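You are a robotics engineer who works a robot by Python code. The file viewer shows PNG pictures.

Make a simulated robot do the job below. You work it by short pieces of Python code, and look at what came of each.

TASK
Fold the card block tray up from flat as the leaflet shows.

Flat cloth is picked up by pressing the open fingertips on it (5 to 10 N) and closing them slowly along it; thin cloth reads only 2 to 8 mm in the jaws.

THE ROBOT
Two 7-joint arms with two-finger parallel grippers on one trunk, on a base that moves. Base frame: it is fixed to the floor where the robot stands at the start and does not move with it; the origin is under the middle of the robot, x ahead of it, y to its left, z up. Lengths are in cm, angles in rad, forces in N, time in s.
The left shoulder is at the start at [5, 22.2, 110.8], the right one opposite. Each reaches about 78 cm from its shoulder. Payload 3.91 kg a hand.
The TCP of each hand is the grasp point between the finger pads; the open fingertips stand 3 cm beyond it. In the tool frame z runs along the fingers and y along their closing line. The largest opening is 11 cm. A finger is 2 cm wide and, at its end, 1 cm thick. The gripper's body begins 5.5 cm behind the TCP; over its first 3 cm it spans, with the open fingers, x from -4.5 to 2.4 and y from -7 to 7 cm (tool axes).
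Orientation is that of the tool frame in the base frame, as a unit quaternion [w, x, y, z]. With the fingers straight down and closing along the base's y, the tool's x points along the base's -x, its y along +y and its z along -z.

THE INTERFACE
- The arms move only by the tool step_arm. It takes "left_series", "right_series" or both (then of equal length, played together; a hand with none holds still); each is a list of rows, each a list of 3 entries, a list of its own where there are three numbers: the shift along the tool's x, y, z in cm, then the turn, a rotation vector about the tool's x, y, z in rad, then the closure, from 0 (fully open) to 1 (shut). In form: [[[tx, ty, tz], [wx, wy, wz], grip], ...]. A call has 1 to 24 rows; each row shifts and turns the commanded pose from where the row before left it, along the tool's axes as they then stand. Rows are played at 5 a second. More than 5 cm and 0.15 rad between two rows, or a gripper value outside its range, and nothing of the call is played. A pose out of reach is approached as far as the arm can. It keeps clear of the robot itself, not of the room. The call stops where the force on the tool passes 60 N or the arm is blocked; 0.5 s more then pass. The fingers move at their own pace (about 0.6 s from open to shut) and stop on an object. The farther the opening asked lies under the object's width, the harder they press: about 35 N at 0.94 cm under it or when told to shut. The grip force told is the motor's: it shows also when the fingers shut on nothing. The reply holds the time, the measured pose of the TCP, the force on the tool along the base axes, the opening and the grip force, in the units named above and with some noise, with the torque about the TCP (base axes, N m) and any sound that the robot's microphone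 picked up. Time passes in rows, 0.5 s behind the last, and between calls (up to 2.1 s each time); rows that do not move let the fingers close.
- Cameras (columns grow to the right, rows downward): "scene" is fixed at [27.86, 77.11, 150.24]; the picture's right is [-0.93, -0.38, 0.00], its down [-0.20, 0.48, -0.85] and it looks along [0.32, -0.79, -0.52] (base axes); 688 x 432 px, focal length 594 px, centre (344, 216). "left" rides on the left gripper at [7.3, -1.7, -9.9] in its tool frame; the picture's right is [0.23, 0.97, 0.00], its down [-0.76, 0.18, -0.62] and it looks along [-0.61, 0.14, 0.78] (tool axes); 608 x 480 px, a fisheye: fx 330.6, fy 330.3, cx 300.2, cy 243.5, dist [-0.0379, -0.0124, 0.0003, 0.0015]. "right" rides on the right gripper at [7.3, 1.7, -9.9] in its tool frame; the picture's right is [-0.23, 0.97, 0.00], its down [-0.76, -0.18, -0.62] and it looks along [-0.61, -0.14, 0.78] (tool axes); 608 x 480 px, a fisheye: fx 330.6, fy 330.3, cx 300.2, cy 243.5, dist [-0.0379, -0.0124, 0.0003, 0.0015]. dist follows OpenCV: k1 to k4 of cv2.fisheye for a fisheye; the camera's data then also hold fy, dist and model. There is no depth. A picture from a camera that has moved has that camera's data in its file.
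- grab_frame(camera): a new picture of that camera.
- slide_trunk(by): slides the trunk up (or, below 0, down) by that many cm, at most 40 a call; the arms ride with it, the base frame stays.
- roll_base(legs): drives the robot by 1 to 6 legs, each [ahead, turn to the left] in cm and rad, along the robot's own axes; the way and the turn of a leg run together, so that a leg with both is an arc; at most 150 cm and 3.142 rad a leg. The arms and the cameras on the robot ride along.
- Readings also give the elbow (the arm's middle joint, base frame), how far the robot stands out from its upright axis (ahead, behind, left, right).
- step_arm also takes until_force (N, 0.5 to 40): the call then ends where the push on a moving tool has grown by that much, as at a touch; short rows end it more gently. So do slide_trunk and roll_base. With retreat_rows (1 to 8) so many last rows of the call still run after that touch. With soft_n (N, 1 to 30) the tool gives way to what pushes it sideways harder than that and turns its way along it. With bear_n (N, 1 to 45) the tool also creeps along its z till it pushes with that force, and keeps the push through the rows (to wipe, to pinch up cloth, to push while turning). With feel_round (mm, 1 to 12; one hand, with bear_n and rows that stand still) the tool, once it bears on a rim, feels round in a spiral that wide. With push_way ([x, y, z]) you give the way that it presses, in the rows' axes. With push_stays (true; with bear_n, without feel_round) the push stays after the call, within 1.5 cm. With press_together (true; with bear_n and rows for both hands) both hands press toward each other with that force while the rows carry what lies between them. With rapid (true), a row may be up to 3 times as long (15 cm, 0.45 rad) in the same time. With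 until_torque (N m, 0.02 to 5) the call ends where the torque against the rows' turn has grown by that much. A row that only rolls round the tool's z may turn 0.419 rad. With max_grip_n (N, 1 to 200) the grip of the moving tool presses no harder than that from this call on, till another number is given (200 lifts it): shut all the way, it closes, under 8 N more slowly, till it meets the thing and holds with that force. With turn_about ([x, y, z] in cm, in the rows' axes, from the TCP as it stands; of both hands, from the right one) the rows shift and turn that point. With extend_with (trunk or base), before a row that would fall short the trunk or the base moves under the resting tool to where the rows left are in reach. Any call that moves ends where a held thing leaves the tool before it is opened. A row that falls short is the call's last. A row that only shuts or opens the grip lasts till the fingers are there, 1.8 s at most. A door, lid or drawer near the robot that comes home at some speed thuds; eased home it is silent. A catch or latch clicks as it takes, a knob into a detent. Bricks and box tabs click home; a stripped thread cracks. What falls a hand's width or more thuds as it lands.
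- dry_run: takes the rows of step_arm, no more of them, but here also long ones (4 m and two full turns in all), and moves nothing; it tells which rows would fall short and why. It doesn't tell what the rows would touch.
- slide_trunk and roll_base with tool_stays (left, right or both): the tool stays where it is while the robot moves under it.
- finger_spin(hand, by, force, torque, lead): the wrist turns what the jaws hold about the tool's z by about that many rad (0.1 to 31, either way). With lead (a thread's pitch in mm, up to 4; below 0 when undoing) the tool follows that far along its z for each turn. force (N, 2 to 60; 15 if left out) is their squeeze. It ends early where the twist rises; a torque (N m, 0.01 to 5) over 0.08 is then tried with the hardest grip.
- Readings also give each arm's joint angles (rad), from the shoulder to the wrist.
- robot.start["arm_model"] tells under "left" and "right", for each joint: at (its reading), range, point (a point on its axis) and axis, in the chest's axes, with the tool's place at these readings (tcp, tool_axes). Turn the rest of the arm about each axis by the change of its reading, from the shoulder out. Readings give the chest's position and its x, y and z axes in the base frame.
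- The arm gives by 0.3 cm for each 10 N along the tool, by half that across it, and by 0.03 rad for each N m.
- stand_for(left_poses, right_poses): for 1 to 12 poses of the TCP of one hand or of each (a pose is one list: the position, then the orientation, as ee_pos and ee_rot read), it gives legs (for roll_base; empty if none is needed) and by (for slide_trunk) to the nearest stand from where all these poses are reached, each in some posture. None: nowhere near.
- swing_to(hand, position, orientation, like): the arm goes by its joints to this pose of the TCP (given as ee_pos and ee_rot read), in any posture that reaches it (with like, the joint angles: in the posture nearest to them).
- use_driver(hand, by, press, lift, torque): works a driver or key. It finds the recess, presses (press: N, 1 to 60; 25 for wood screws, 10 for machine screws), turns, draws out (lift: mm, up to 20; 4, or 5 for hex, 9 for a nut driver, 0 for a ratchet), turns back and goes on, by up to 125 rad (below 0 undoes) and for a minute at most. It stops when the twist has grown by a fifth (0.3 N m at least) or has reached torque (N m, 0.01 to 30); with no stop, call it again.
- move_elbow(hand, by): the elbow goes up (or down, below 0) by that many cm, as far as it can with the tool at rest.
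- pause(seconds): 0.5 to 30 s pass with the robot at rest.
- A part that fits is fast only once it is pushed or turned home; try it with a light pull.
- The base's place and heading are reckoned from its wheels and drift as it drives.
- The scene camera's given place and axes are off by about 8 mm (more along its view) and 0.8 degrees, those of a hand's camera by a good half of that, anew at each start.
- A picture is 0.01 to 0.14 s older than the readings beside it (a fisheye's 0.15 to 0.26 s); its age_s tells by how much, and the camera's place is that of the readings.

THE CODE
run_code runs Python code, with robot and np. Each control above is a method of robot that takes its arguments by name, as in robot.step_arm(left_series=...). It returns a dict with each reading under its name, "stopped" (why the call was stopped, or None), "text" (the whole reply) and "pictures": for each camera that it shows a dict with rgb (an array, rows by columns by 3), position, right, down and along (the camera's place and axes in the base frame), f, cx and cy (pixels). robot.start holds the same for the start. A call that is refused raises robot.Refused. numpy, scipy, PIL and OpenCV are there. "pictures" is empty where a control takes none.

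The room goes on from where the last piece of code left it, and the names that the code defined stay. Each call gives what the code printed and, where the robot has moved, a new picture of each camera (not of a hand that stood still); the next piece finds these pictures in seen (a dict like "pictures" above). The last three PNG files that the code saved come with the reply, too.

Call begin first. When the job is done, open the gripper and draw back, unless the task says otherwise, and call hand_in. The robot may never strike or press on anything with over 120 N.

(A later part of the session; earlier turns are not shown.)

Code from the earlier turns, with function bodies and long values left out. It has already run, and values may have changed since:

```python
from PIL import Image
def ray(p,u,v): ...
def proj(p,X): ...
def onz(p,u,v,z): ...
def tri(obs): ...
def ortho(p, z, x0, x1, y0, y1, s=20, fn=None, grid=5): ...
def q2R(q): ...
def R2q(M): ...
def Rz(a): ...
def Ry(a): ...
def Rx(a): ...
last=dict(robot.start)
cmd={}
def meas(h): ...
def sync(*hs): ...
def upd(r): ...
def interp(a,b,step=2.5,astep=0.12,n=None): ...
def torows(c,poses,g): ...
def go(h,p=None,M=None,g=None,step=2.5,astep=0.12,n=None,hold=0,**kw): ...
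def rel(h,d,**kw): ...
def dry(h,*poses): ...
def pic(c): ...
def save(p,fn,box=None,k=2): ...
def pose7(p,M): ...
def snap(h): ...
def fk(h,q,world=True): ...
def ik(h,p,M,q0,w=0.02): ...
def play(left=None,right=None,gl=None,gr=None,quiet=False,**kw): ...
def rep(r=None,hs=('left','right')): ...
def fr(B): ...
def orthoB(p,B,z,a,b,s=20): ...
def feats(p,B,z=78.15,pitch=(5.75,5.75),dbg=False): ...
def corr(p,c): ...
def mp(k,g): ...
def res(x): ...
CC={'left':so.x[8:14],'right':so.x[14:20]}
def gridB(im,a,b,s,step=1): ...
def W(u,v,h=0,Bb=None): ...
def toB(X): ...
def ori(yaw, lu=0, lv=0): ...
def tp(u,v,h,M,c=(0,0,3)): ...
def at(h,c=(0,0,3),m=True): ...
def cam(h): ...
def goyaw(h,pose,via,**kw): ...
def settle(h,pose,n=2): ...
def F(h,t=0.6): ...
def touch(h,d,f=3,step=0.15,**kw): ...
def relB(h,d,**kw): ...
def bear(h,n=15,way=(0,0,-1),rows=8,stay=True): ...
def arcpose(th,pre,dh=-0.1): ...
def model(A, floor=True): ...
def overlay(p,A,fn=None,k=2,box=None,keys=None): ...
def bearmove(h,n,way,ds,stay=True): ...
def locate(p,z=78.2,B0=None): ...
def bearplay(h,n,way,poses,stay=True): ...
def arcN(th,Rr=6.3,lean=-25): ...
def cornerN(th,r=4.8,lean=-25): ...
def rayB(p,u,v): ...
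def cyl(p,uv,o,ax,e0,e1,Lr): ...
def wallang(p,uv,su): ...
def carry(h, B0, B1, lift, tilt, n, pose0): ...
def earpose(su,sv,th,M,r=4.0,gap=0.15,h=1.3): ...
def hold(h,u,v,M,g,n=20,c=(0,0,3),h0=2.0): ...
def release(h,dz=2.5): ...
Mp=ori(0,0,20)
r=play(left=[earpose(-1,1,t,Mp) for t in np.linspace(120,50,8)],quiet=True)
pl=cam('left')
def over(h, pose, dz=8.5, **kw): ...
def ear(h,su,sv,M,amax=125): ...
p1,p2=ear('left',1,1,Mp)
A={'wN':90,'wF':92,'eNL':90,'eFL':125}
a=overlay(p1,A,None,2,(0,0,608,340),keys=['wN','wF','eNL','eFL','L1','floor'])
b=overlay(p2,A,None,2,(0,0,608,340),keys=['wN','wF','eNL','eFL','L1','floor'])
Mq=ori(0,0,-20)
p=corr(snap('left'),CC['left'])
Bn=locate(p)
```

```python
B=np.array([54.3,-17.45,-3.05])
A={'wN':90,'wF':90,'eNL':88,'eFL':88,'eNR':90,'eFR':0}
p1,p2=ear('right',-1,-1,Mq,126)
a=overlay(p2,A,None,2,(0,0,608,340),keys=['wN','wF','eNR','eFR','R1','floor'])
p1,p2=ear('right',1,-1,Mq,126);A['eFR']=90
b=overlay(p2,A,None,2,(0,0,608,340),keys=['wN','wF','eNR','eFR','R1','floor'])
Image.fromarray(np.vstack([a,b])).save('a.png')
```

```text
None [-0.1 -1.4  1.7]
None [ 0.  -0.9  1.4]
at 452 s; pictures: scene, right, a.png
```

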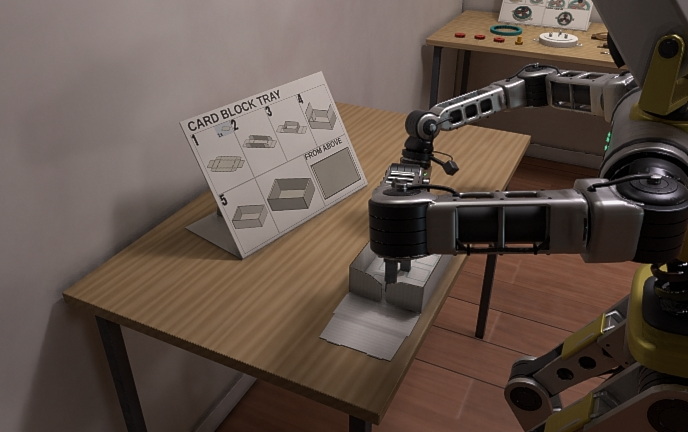

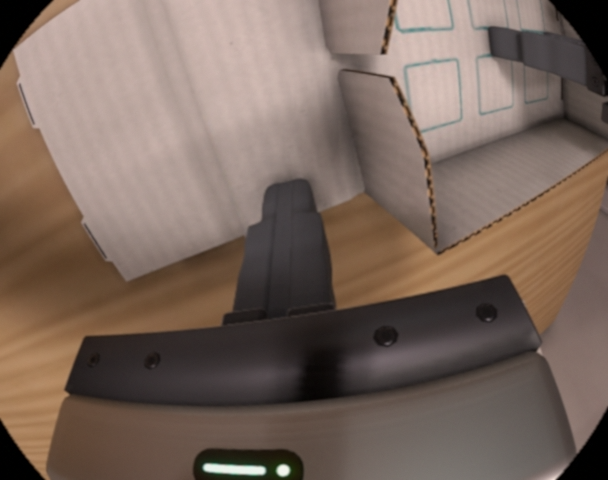

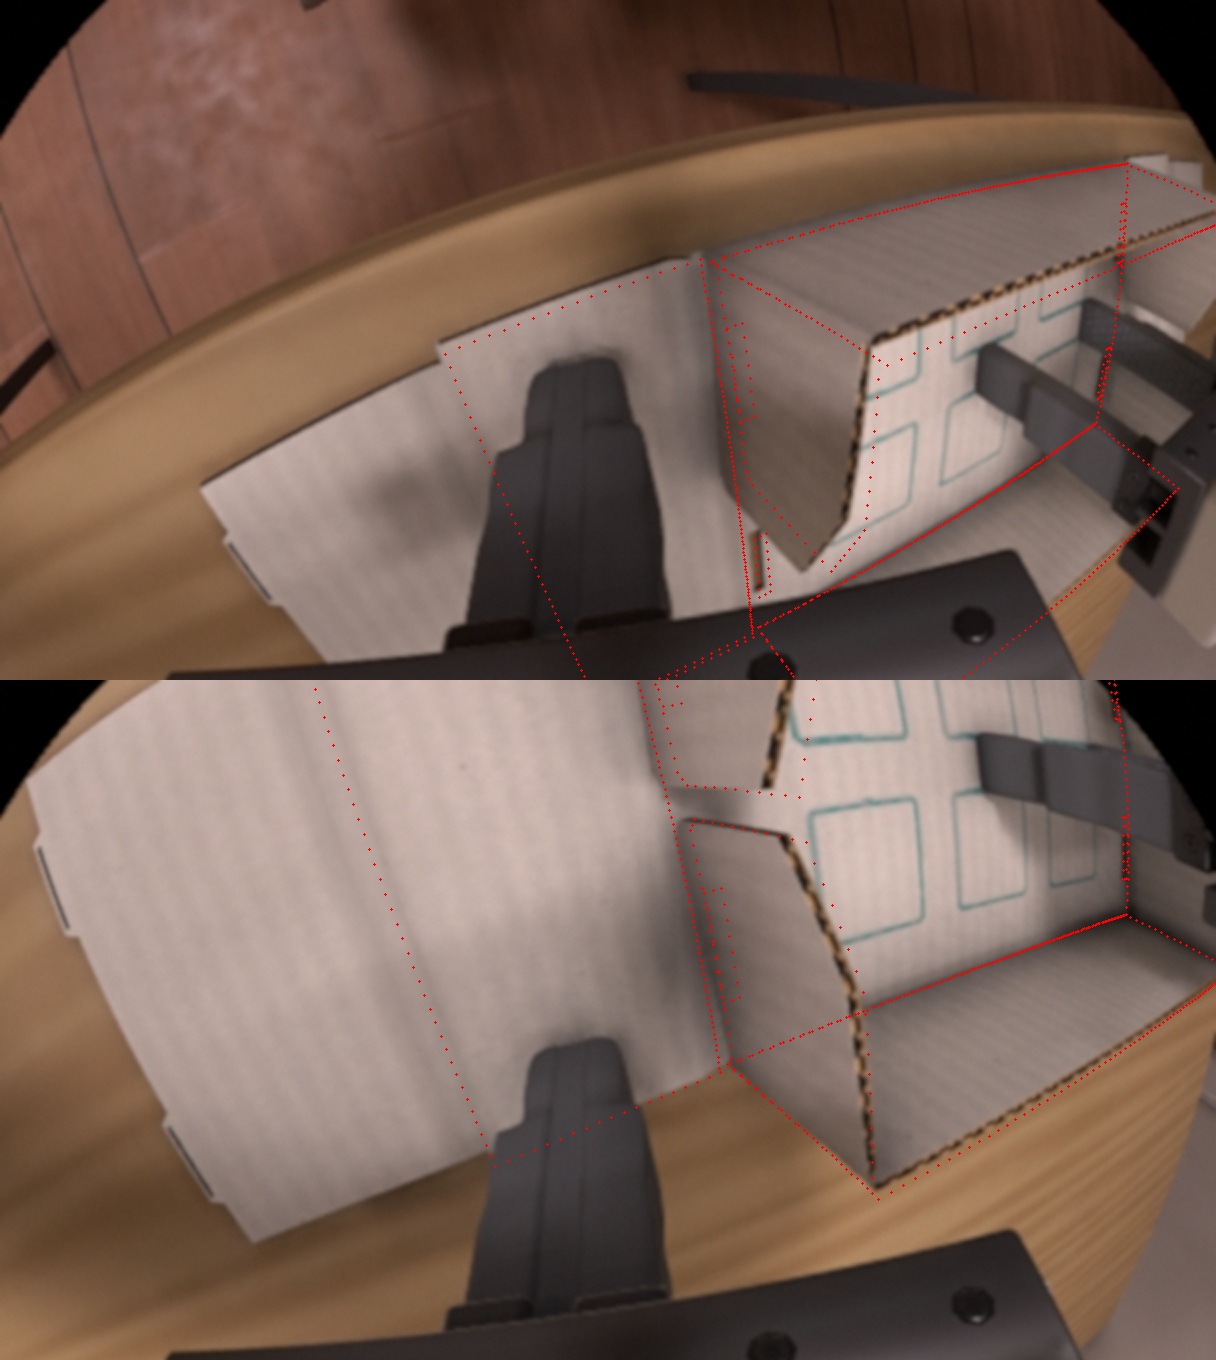

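```python
sync('right');relB('right',[0,0,7],quiet=True)
Me=ori(-90);cR=(1,0,3)
go('right',*tp(0,-25.2,7,Me,cR),quiet=True)
po=tp(0,-25.1,0.8,Me,cR);go('right',*po,quiet=True);settle('right',po)
r=touch('right',[0,0,-1.3]);relB('right',[0,0,-0.08],quiet=True);print(at('right',cR),F('right'))
r=bearmove('right',2.5,(0,1,0),[(0,0,0)]*9);print(at('right',cR),F('right'))
overlay(cam('right'),A,'a.png',2,(0,0,608,340))
```

```text
[ -0.085 -25.097   0.111] [-0.8 -0.1  0.5]
[ -0.062 -24.615   0.021] [-0.  -1.6  1.3]
at 464 s; pictures: scene, right, a.png
```

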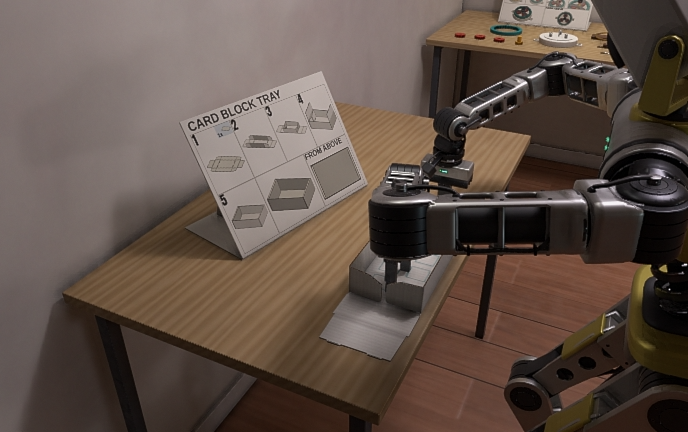

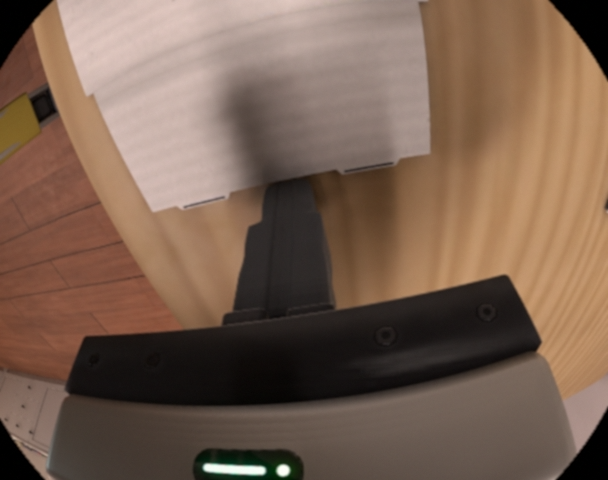

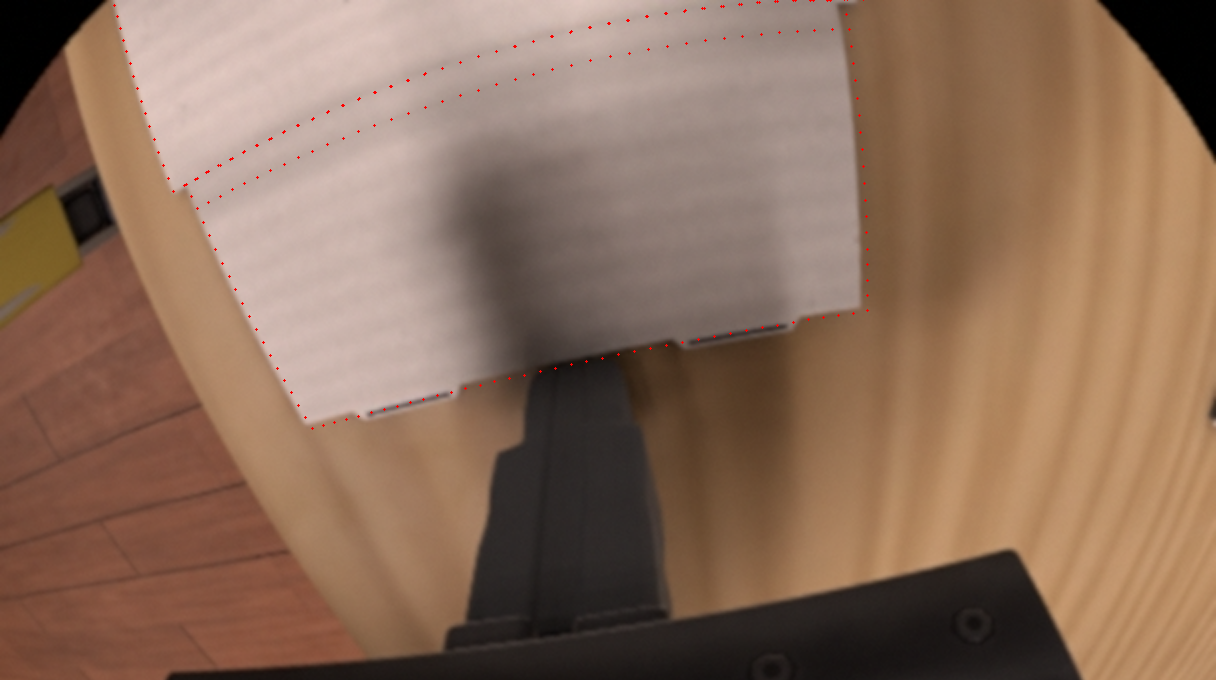

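```python
r=bearmove('right',3.5,(0,1,0),[(0,0,0)]*6);print(at('right',cR),F('right'))
def tiplift(h,sv,yaw,c,N=3.5,H=3.0,n=14,phm=25):
    c0=at(h,c,False);Le=13.15
    poses=[cmd[h]]*4
    for hg in np.linspace(H/n,H,n):
        ph=min(phm,np.degrees(np.arcsin(min(1,hg/4.5))))
        poses.append(tp(c0[0],c0[1]-sv*(Le-np.sqrt(Le**2-hg**2)),c0[2]+hg,ori(yaw,0,sv*ph),c))
    return bearplay(h,N,(0,-sv,0),poses,stay=False)
r=tiplift('right',-1,-90,cR);print(at('right',cR),F('right'));rep(r)
```

```text
[  0.002 -24.404   0.017] [ 0.2 -3.1  1.6]
[ -0.019 -22.495   3.45 ] [-1.   0.  -0.3]
L [ 54.55 -13.64  81.22] d [ 0.13 -0.1  -0.12] z [ 0.01 -0.   -1.  ] y [0.06 1.   0.  ] F [0.0, 2.6, 20.6] w 6.76 0.0
R [ 52.97 -42.09  83.68] d [ 0.01  0.   -0.01] z [ 0.03  0.42 -0.91] y [ 1.   -0.05  0.01] F [-1.0, 0.1, -0.3] w 0.0 26.4
at 471 s; pictures: scene, right
```

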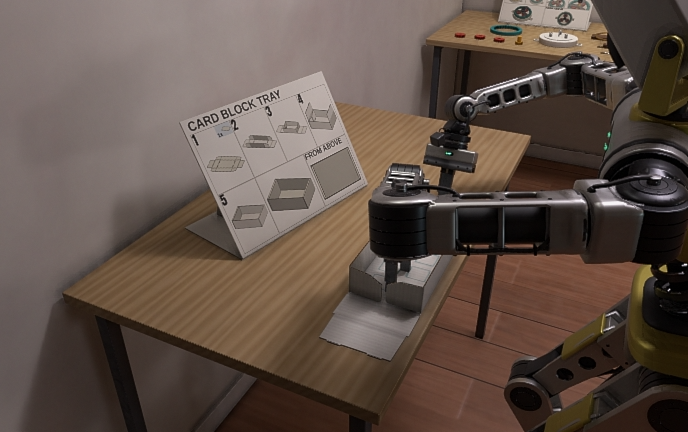

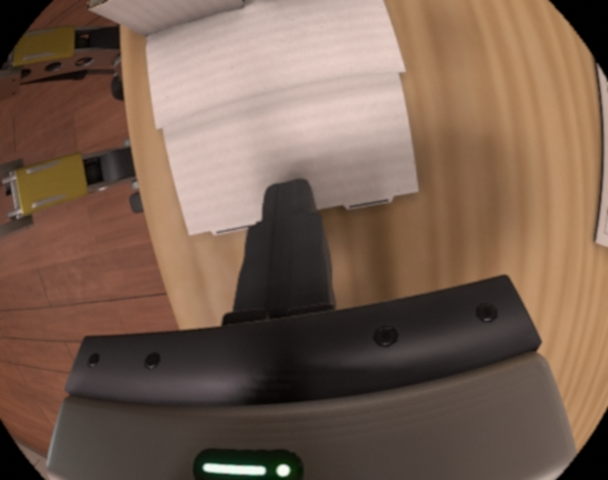

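```python
sync('right')
Mu=ori(-90,0,-45)
dry('right',tp(0,-27,3,Mu,cR),tp(0,-27,1.9,Mu,cR))
go('right',*tp(0,-27,4,Mu,cR),quiet=True)
release('left',9)
go('left',*tp(-7.1,3,9,ori(90)),g=0.65,quiet=True)
p=corr(snap('left'),CC['left']);Bn=locate(p);print(Bn)
if Bn[1]>=4: B=Bn[0]
def gripwall(h,su,v,yaw):
    po=tp(su*7.1,v,2.0,ori(yaw));r=go(h,*po,quiet=True,until_force=4,step=0.5);assert not r['stopped'];settle(h,po)
    play(**{h:[cmd[h]]*5,'g'+h[0]:[0.75,0.85,0.92,1,1]},max_grip_n=25)
    return po
pg=gripwall('left',-1,3,90)
go('left',*tp(-7.1,3,6.0,ori(90,-7)),step=0.5,quiet=True)
go('right',*tp(0,-27,2.0,Mu,cR),quiet=True,until_force=3)
overlay(cam('right'),A,'a.png',2,(0,0,608,340),keys=['R1','R3'])
```

```text
every row is in reach
(array([ 54.249, -17.465,  -3.01 ]), 5, np.float64(0.07779770574761459))
L [ 47.27 -14.18  82.8 ] d [-0.05 -0.08 -0.15] z [ 0.  0. -1.] y [-1.    0.06 -0.  ] F [-0.1, -1.3, -0.7] w 0.23 21.3
R [ 52.92 -47.26  83.21] d [ 0.21 -0.02 -0.15] z [ 0.03  0.71 -0.71] y [ 1.   -0.05 -0.01] F [-0.7, -0.2, 0.0] w 0.0 25.5
at 488 s; pictures: scene, right, left, a.png
```

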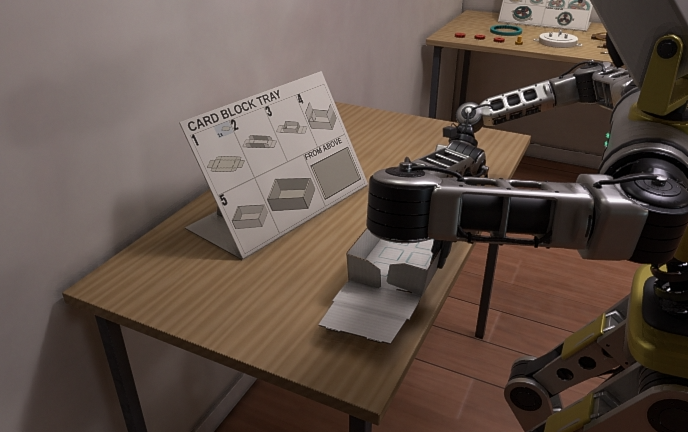

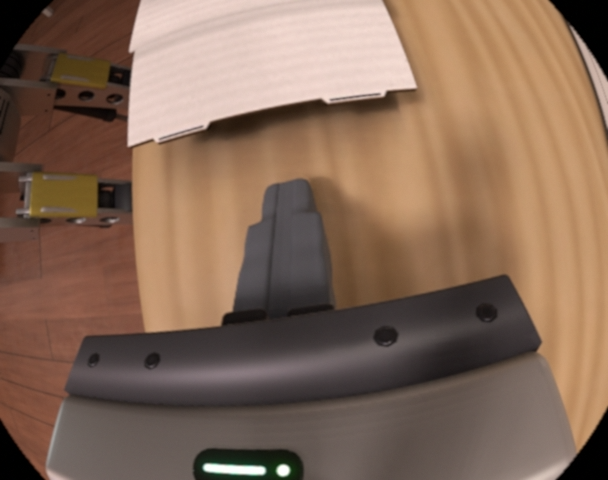

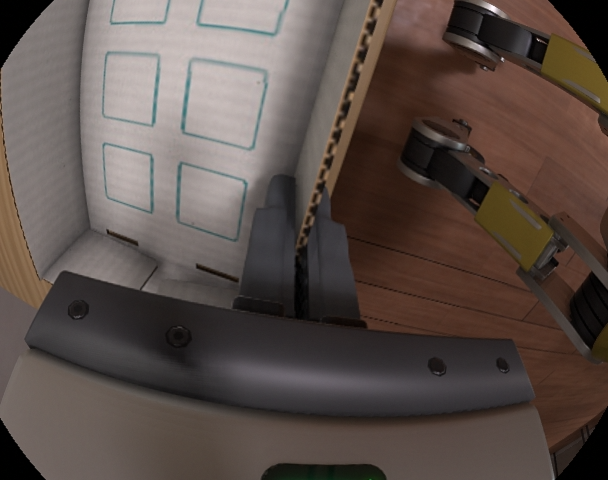

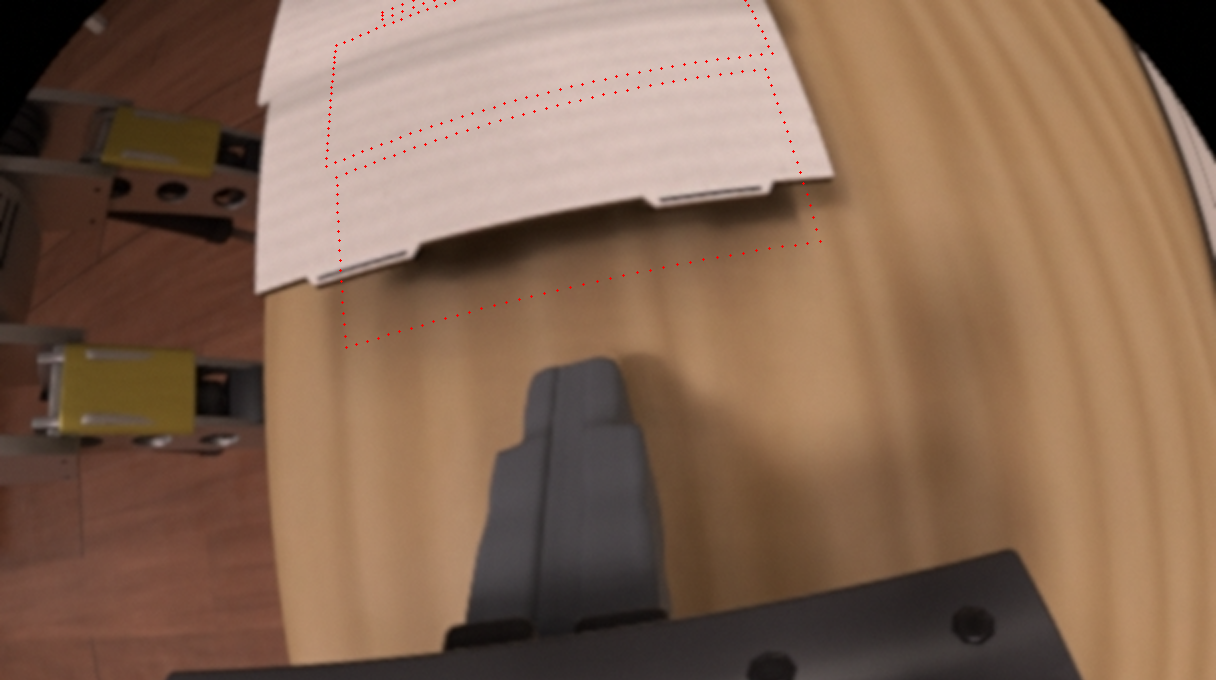

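```python
def onv(p,uv,v):
    o,d=rayB(p,*uv);return (o+d*(v-o[1])/d[1]).round(2)
p=cam('right');e=[onv(p,uv,-24.35) for uv in [(128,146),(416,88),(270,111)]];print(e)
assert e[2][2]>2.8
r=go('right',*tp(0,-22.4,2.0,Mu,cR),quiet=True,until_force=4,step=0.4);print(r['stopped'],F('right'))
r=go('left',*pg,step=0.4,quiet=True,until_force=6);print(r['stopped'],F('left'),F('right'))
```

```text
[array([ -6.4 , -24.35,   4.62]), array([  6.4 , -24.35,   3.38]), array([  0.11, -24.35,   3.64])]
None [-0.1 -0.  -0.5]
None [-0.1 -0.5  2.2] [ 0.1  0.8 -0.6]
at 496 s; pictures: scene, right, left
```

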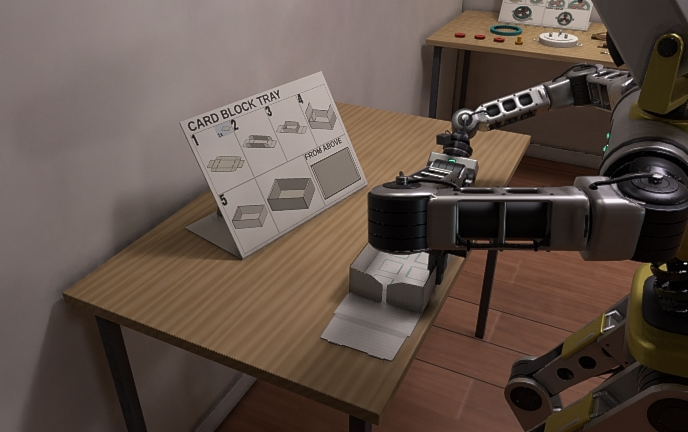

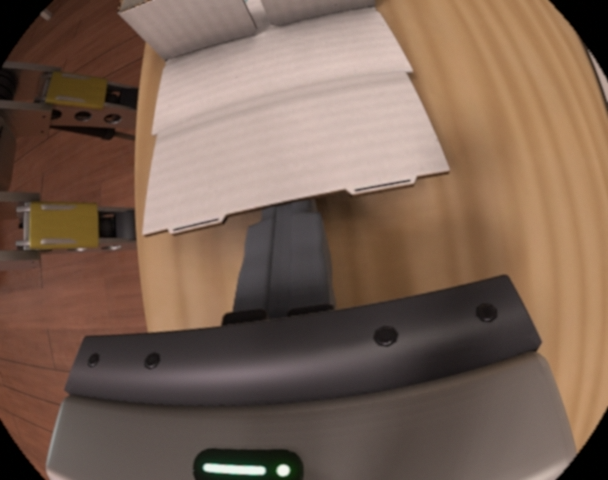

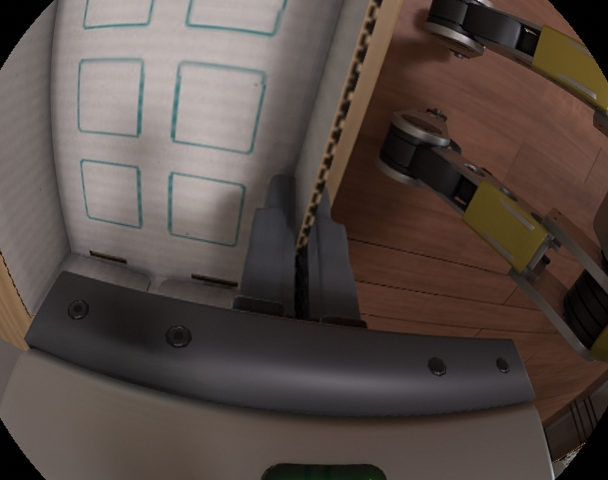

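```python
def endpose(sv,th,r,M,c,u=0):
    t=np.radians(th);return tp(u,sv*(11.25+r*np.cos(t)+0.15*np.sin(t)),0.15+r*np.sin(t)-0.15*np.cos(t),M,c)
ps=[endpose(-1,t,r_,Mu,cR) for t,r_ in zip(np.linspace(12,55,16),np.linspace(11.1,9.5,16))]
r=play(right=ps[:8],until_force=7,quiet=True);print(r['stopped'],F('right'),F('left'),last['left_moment'])
p1=cam('right')
r=play(right=ps[8:],until_force=7,quiet=True);print(r['stopped'],F('right'),F('left'),last['left_moment'])
A.update(R1=50,R2=8,R3=8)
a=overlay(cam('right'),A,None,2,(0,0,608,340),keys=['R1','R3'])
b=overlay(cam('left'),A,None,2,(0,0,608,340),keys=['floor','wF'])
Image.fromarray(np.vstack([a,b])).save('a.png')
```

```text
None [0.3 0.1 0.5] [0.1 1.  2.4] [0.06, -0.03, 0.06]
None [-0.4 -1.1 -0.3] [0.2 0.7 1.8] [0.02, -0.06, 0.08]
at 502 s; pictures: scene, right, a.png
```

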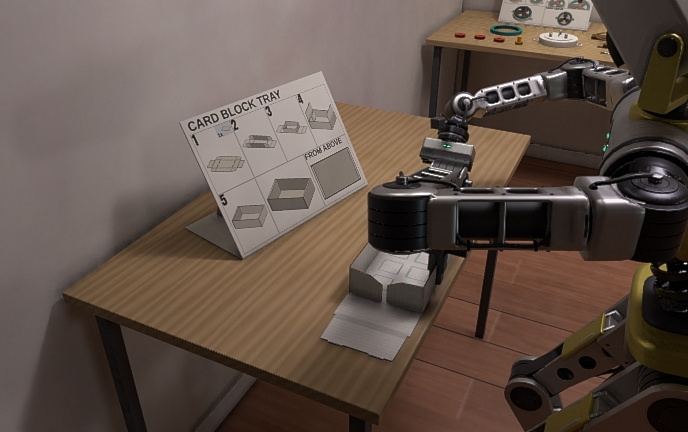

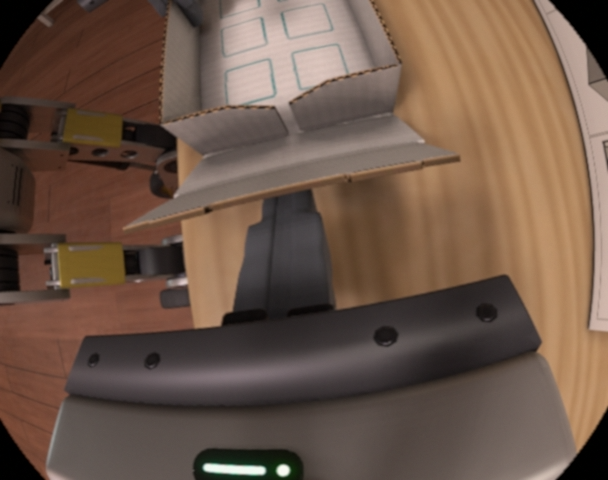

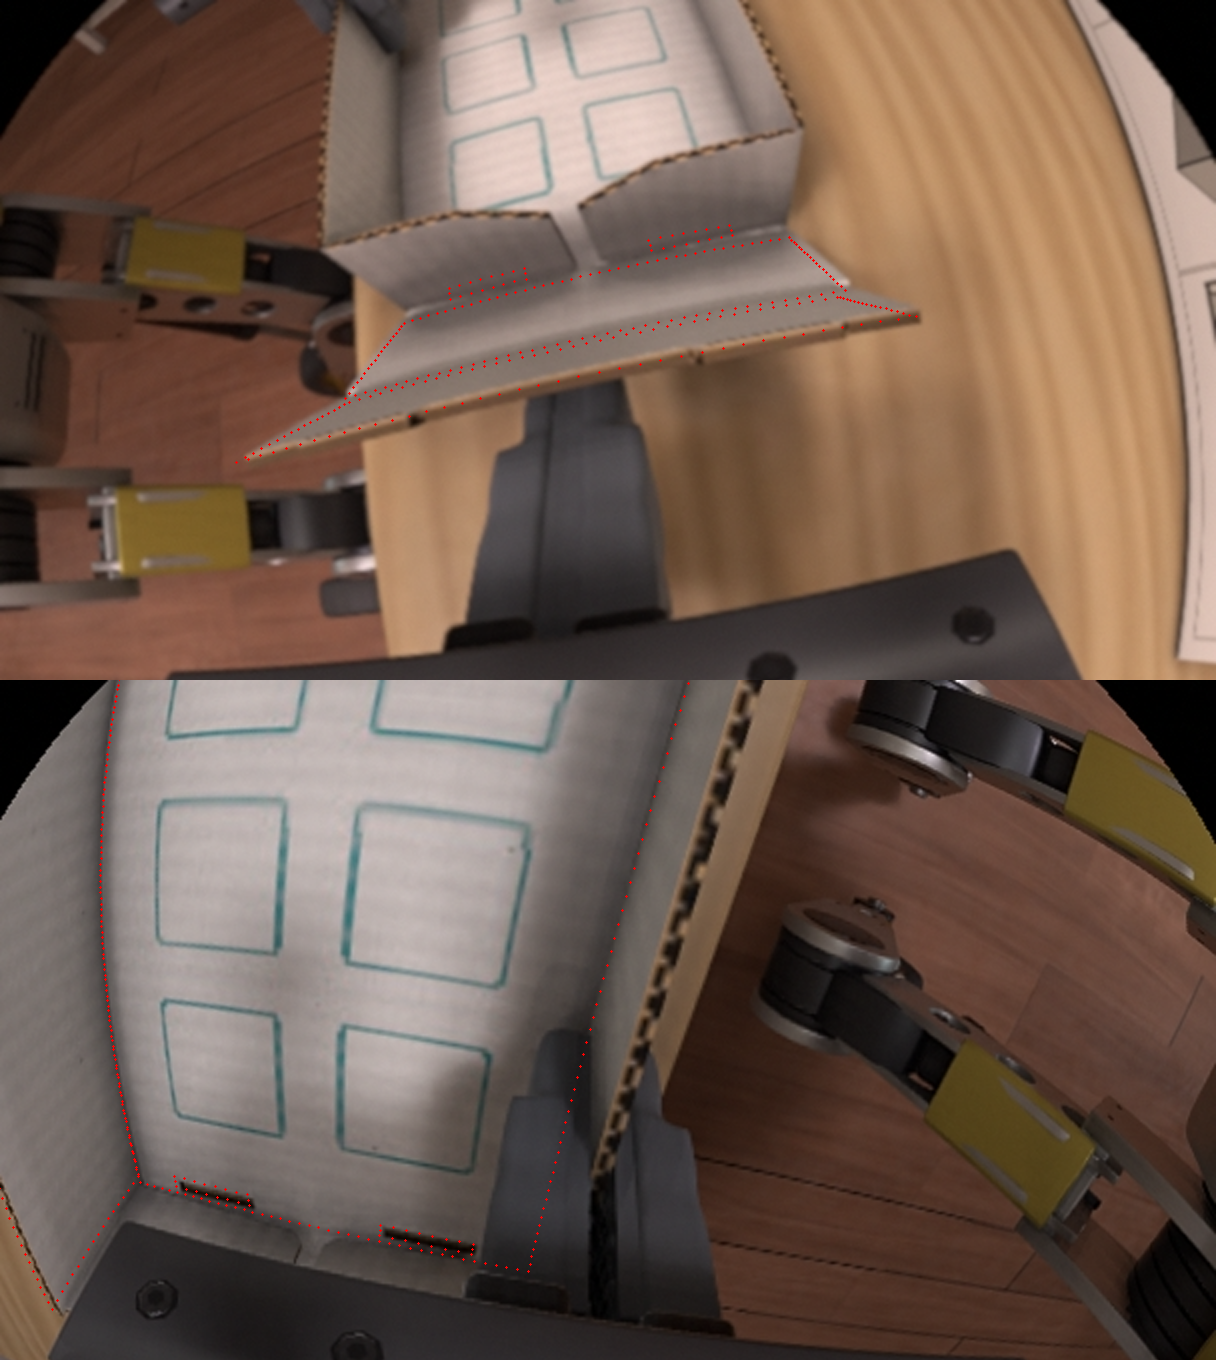

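```python
ps=[endpose(-1,t,r_,Mu,cR) for t,r_ in zip(np.linspace(56,68,9),np.linspace(9.1,5.2,9))]+[endpose(-1,t,5.2,Mu,cR) for t in np.linspace(71,90,10)]
r=play(right=ps,until_force=7,quiet=True);print(r['stopped'],F('right',2),at('right',cR),F('left'),last['left_moment'])
A.update(R1=89,R2=2,R3=2)
a=overlay(cam('right'),A,None,2,(0,0,608,340),keys=['R1','R3'])
play(right=[endpose(-1,t,5.2,Mu,cR) for t in np.linspace(85,40,8)],quiet=True)
A.update(R1=55,R2=0,R3=0)
b=overlay(cam('right'),A,None,2,(0,0,608,340),keys=['R1','R3'])
Image.fromarray(np.vstack([a,b])).save('a.png');print(F('right'))
```

```text
stopped in row 8 (right hand): the force on the tool changed by as much as was asked; the commanded pose now lies on the row's line, as far along as the tool got [-0.1 -1.2  0.6] [  0.066 -14.448   6.452] [ 0.2  0.9 -0.3] [-0.03, -0.04, 0.11]
[-0.4 -0.3 -0.6]
at 509 s; pictures: scene, right, a.png
```

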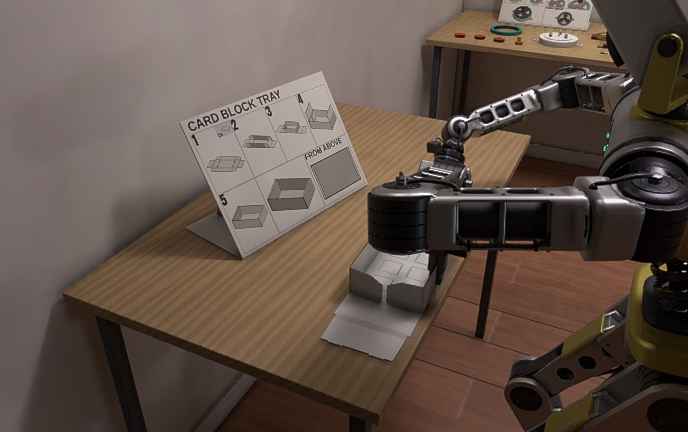

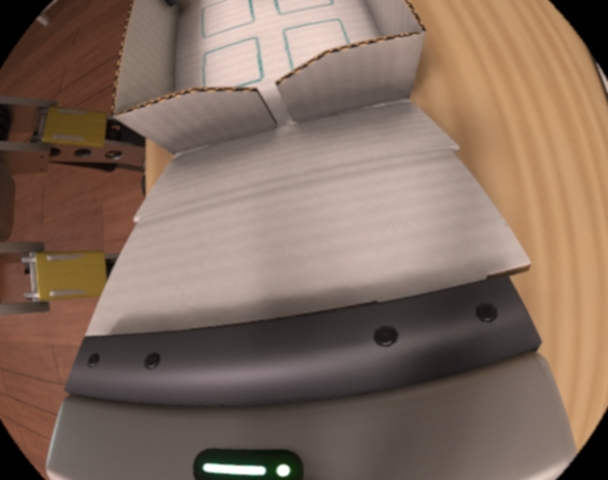

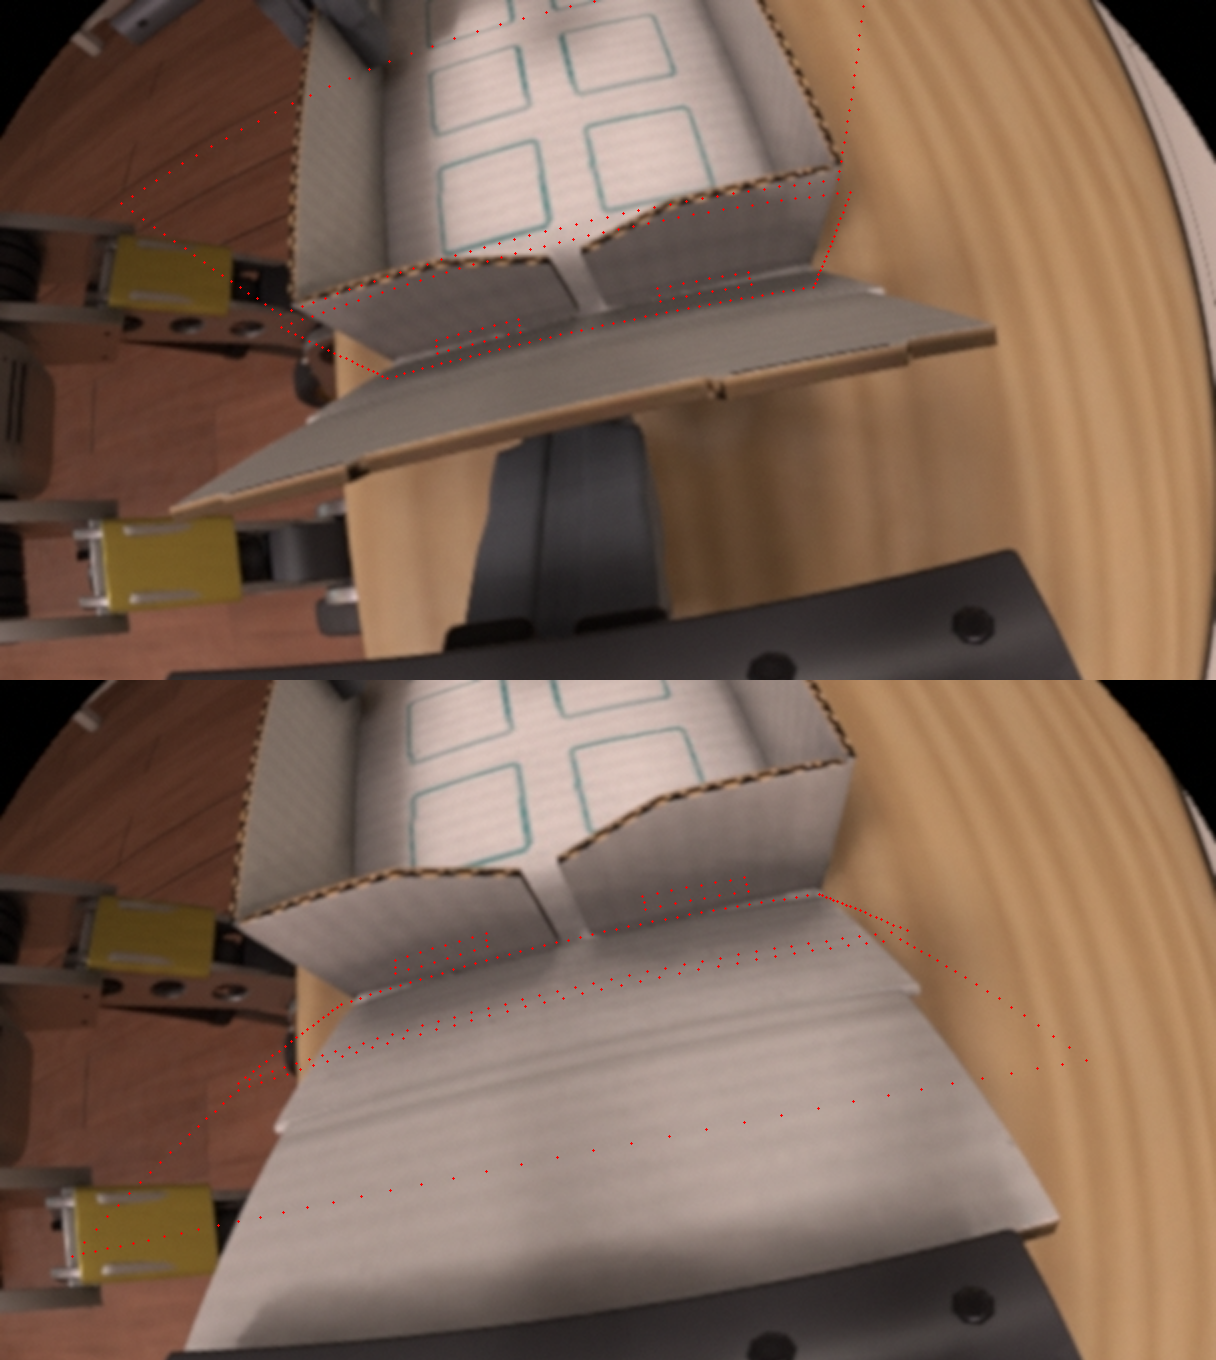

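```python
r=play(right=[endpose(-1,t,5.2,Mu,cR) for t in np.linspace(43,90,16)],until_force=7,quiet=True);print(r['stopped'],F('right',3),at('right',cR),F('left'),last['left_moment'])
A.update(R1=89,R2=0,R3=0)
a=overlay(cam('right'),A,None,2,(0,0,608,340),keys=['R1','R3'])
if not r['stopped']:
    play(right=[endpose(-1,t,5.2,Mu,cR) for t in np.linspace(85,38,8)],quiet=True)
A.update(R1=52,R2=0,R3=0)
b=overlay(cam('right'),A,None,2,(0,0,608,340),keys=['R1','R3'])
Image.fromarray(np.vstack([a,b])).save('a.png');print(F('right'))
```

```text
None [ 0.  -2.2  0.4] [ -0.016 -11.375   5.039] [-0.1  1.5 -1.3] [-0.03, 0.0, 0.13]
[ 0.7 -0.1  0.1]
at 519 s; pictures: scene, a.png
```

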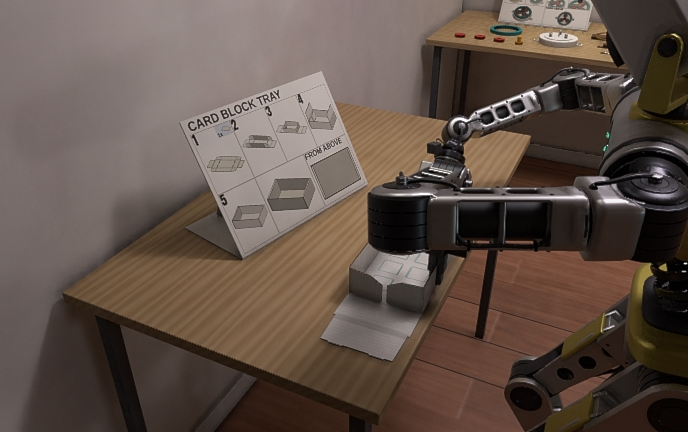

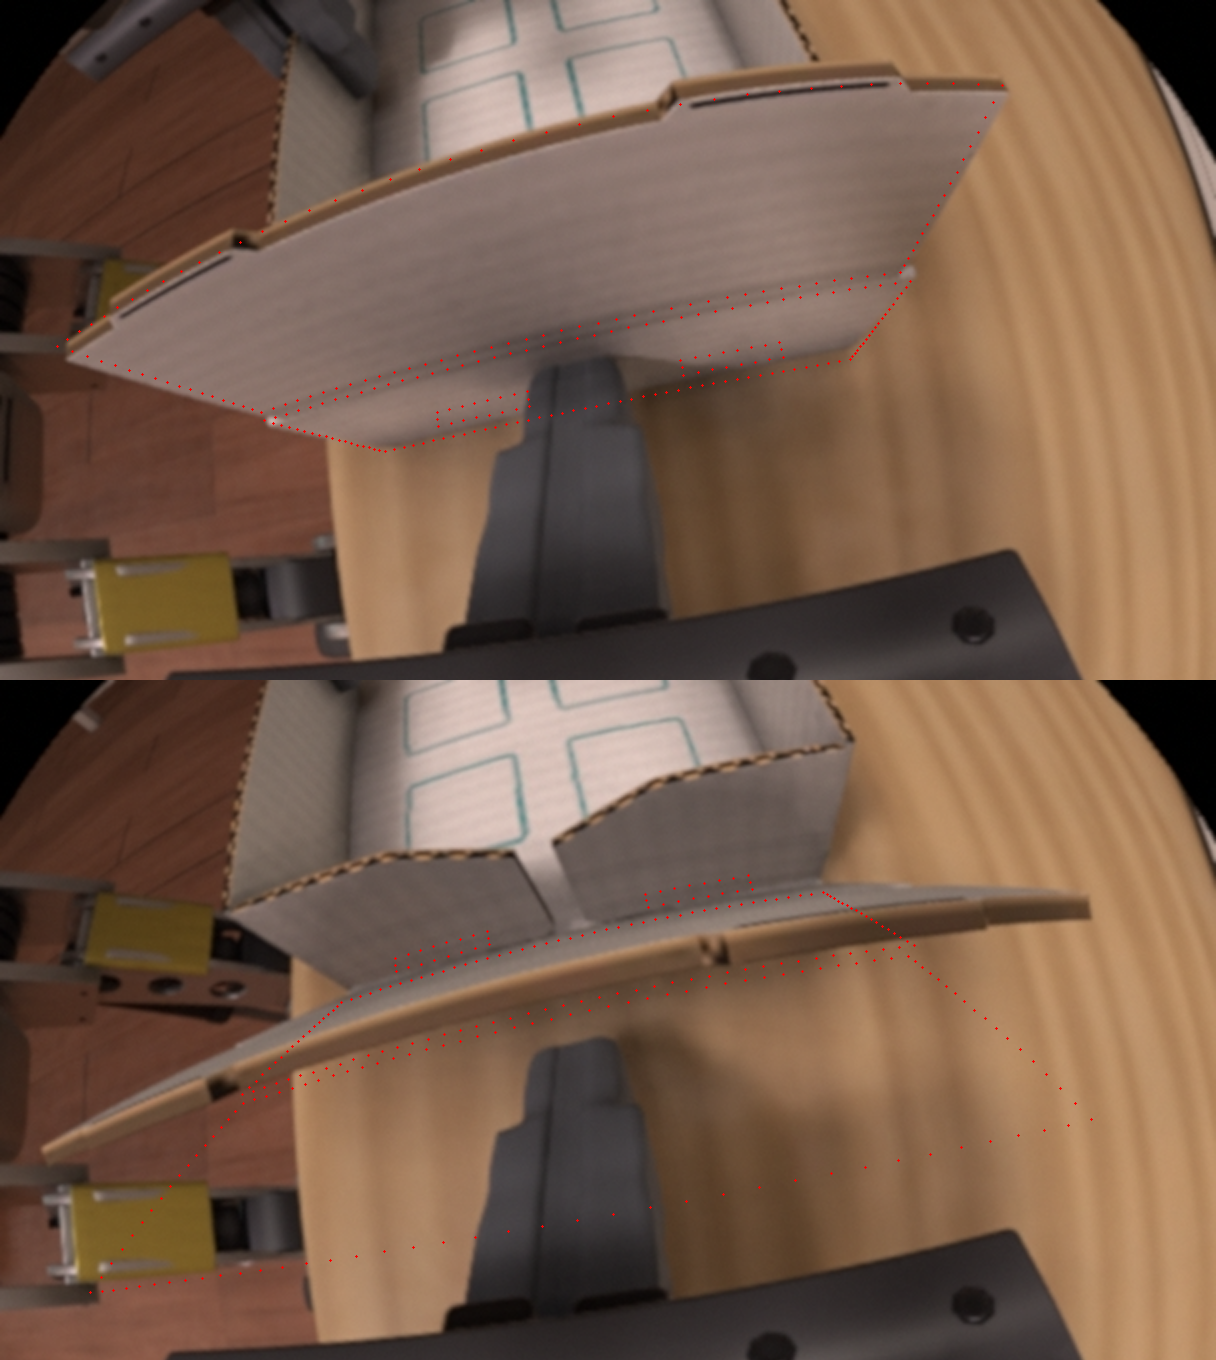

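```python
relB('right',[0,-7,4],quiet=True);relB('right',[0,-2,8],quiet=True)
play(left=[cmd['left']]*3,gl=0.65,quiet=True);sync('left')
relB('left',[0,0,8],quiet=True)
Mul=ori(90,0,45)
go('left',*tp(0,22,11,ori(90,0,20),cR),g=1,quiet=True)
dry('left',tp(0,27,4,Mul,cR),tp(0,27,2,Mul,cR))
go('left',*tp(0,27,4,Mul,cR),quiet=True)
go('right',*tp(-3,-20,17,ori(-90)),g=0.65,quiet=True)
go('right',*tp(-7.1,-3,15,ori(-90)),quiet=True)
go('right',*tp(-7.1,-3,9,ori(-90)),quiet=True)
p=corr(snap('right'),CC['right']);Bn=locate(p);print(Bn,locate(cam('left')))
A.update(R1=62)
overlay(p,A,'a.png')
```

```text
every row is in reach
(array([ 54.297, -17.262,  -2.495]), 4, np.float64(0.2543517257706118)) (None, 0, 0)
at 533 s; pictures: scene, right, left, a.png
```

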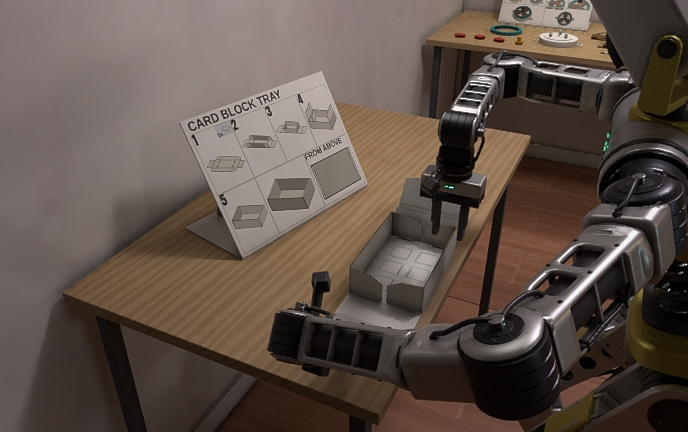

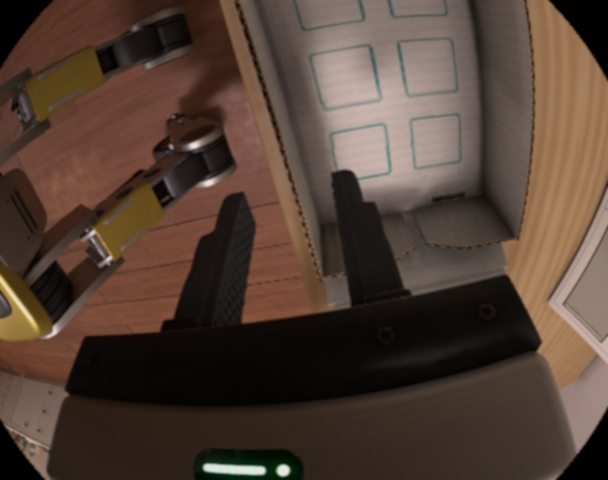

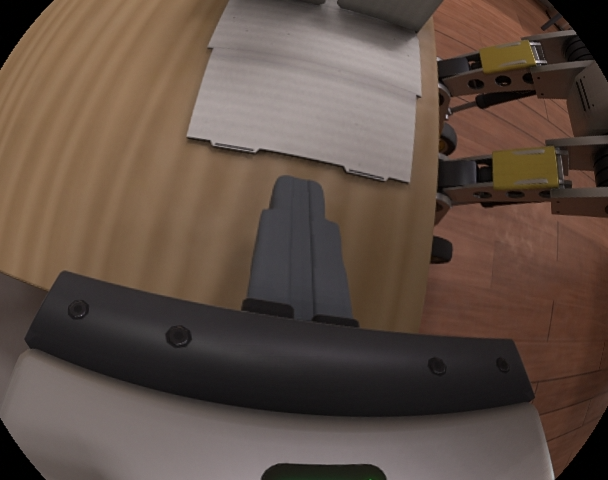

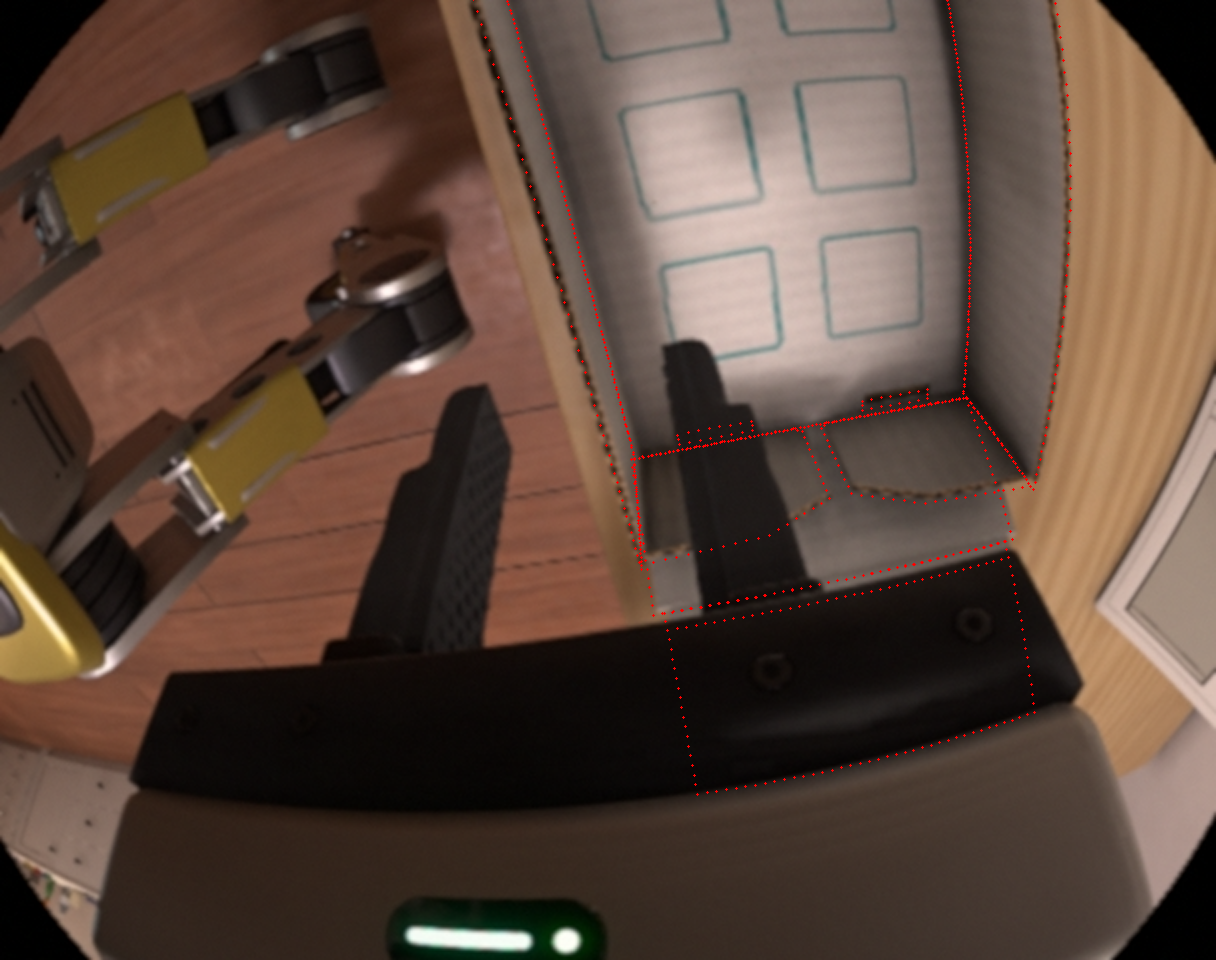

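```python
B=np.array([54.27,-17.35,-2.8])
pg=gripwall('right',-1,-3,-90)
go('right',*tp(-7.1,-3,6.3,ori(-90,-9)),step=0.5,quiet=True)
r=go('left',*tp(0,27,2.0,Mul,cR),quiet=True,until_force=3);print(r['stopped'],at('left',cR))
```

```text
L [55.98 12.32 83.32] d [ 0.16 -0.   -0.04] z [-0.04 -0.71 -0.71] y [-1.    0.05 -0.  ] F [0.1, 0.0, -0.6] w 0.01 15.6
R [ 47.08 -19.95  82.88] d [-0.07  0.15 -0.01] z [ 0. -0. -1.] y [ 1.   -0.05  0.  ] F [0.2, 0.2, 0.3] w 0.25 21.1
None [ 0.135 27.002  1.901]
at 543 s; pictures: scene, right, left
```

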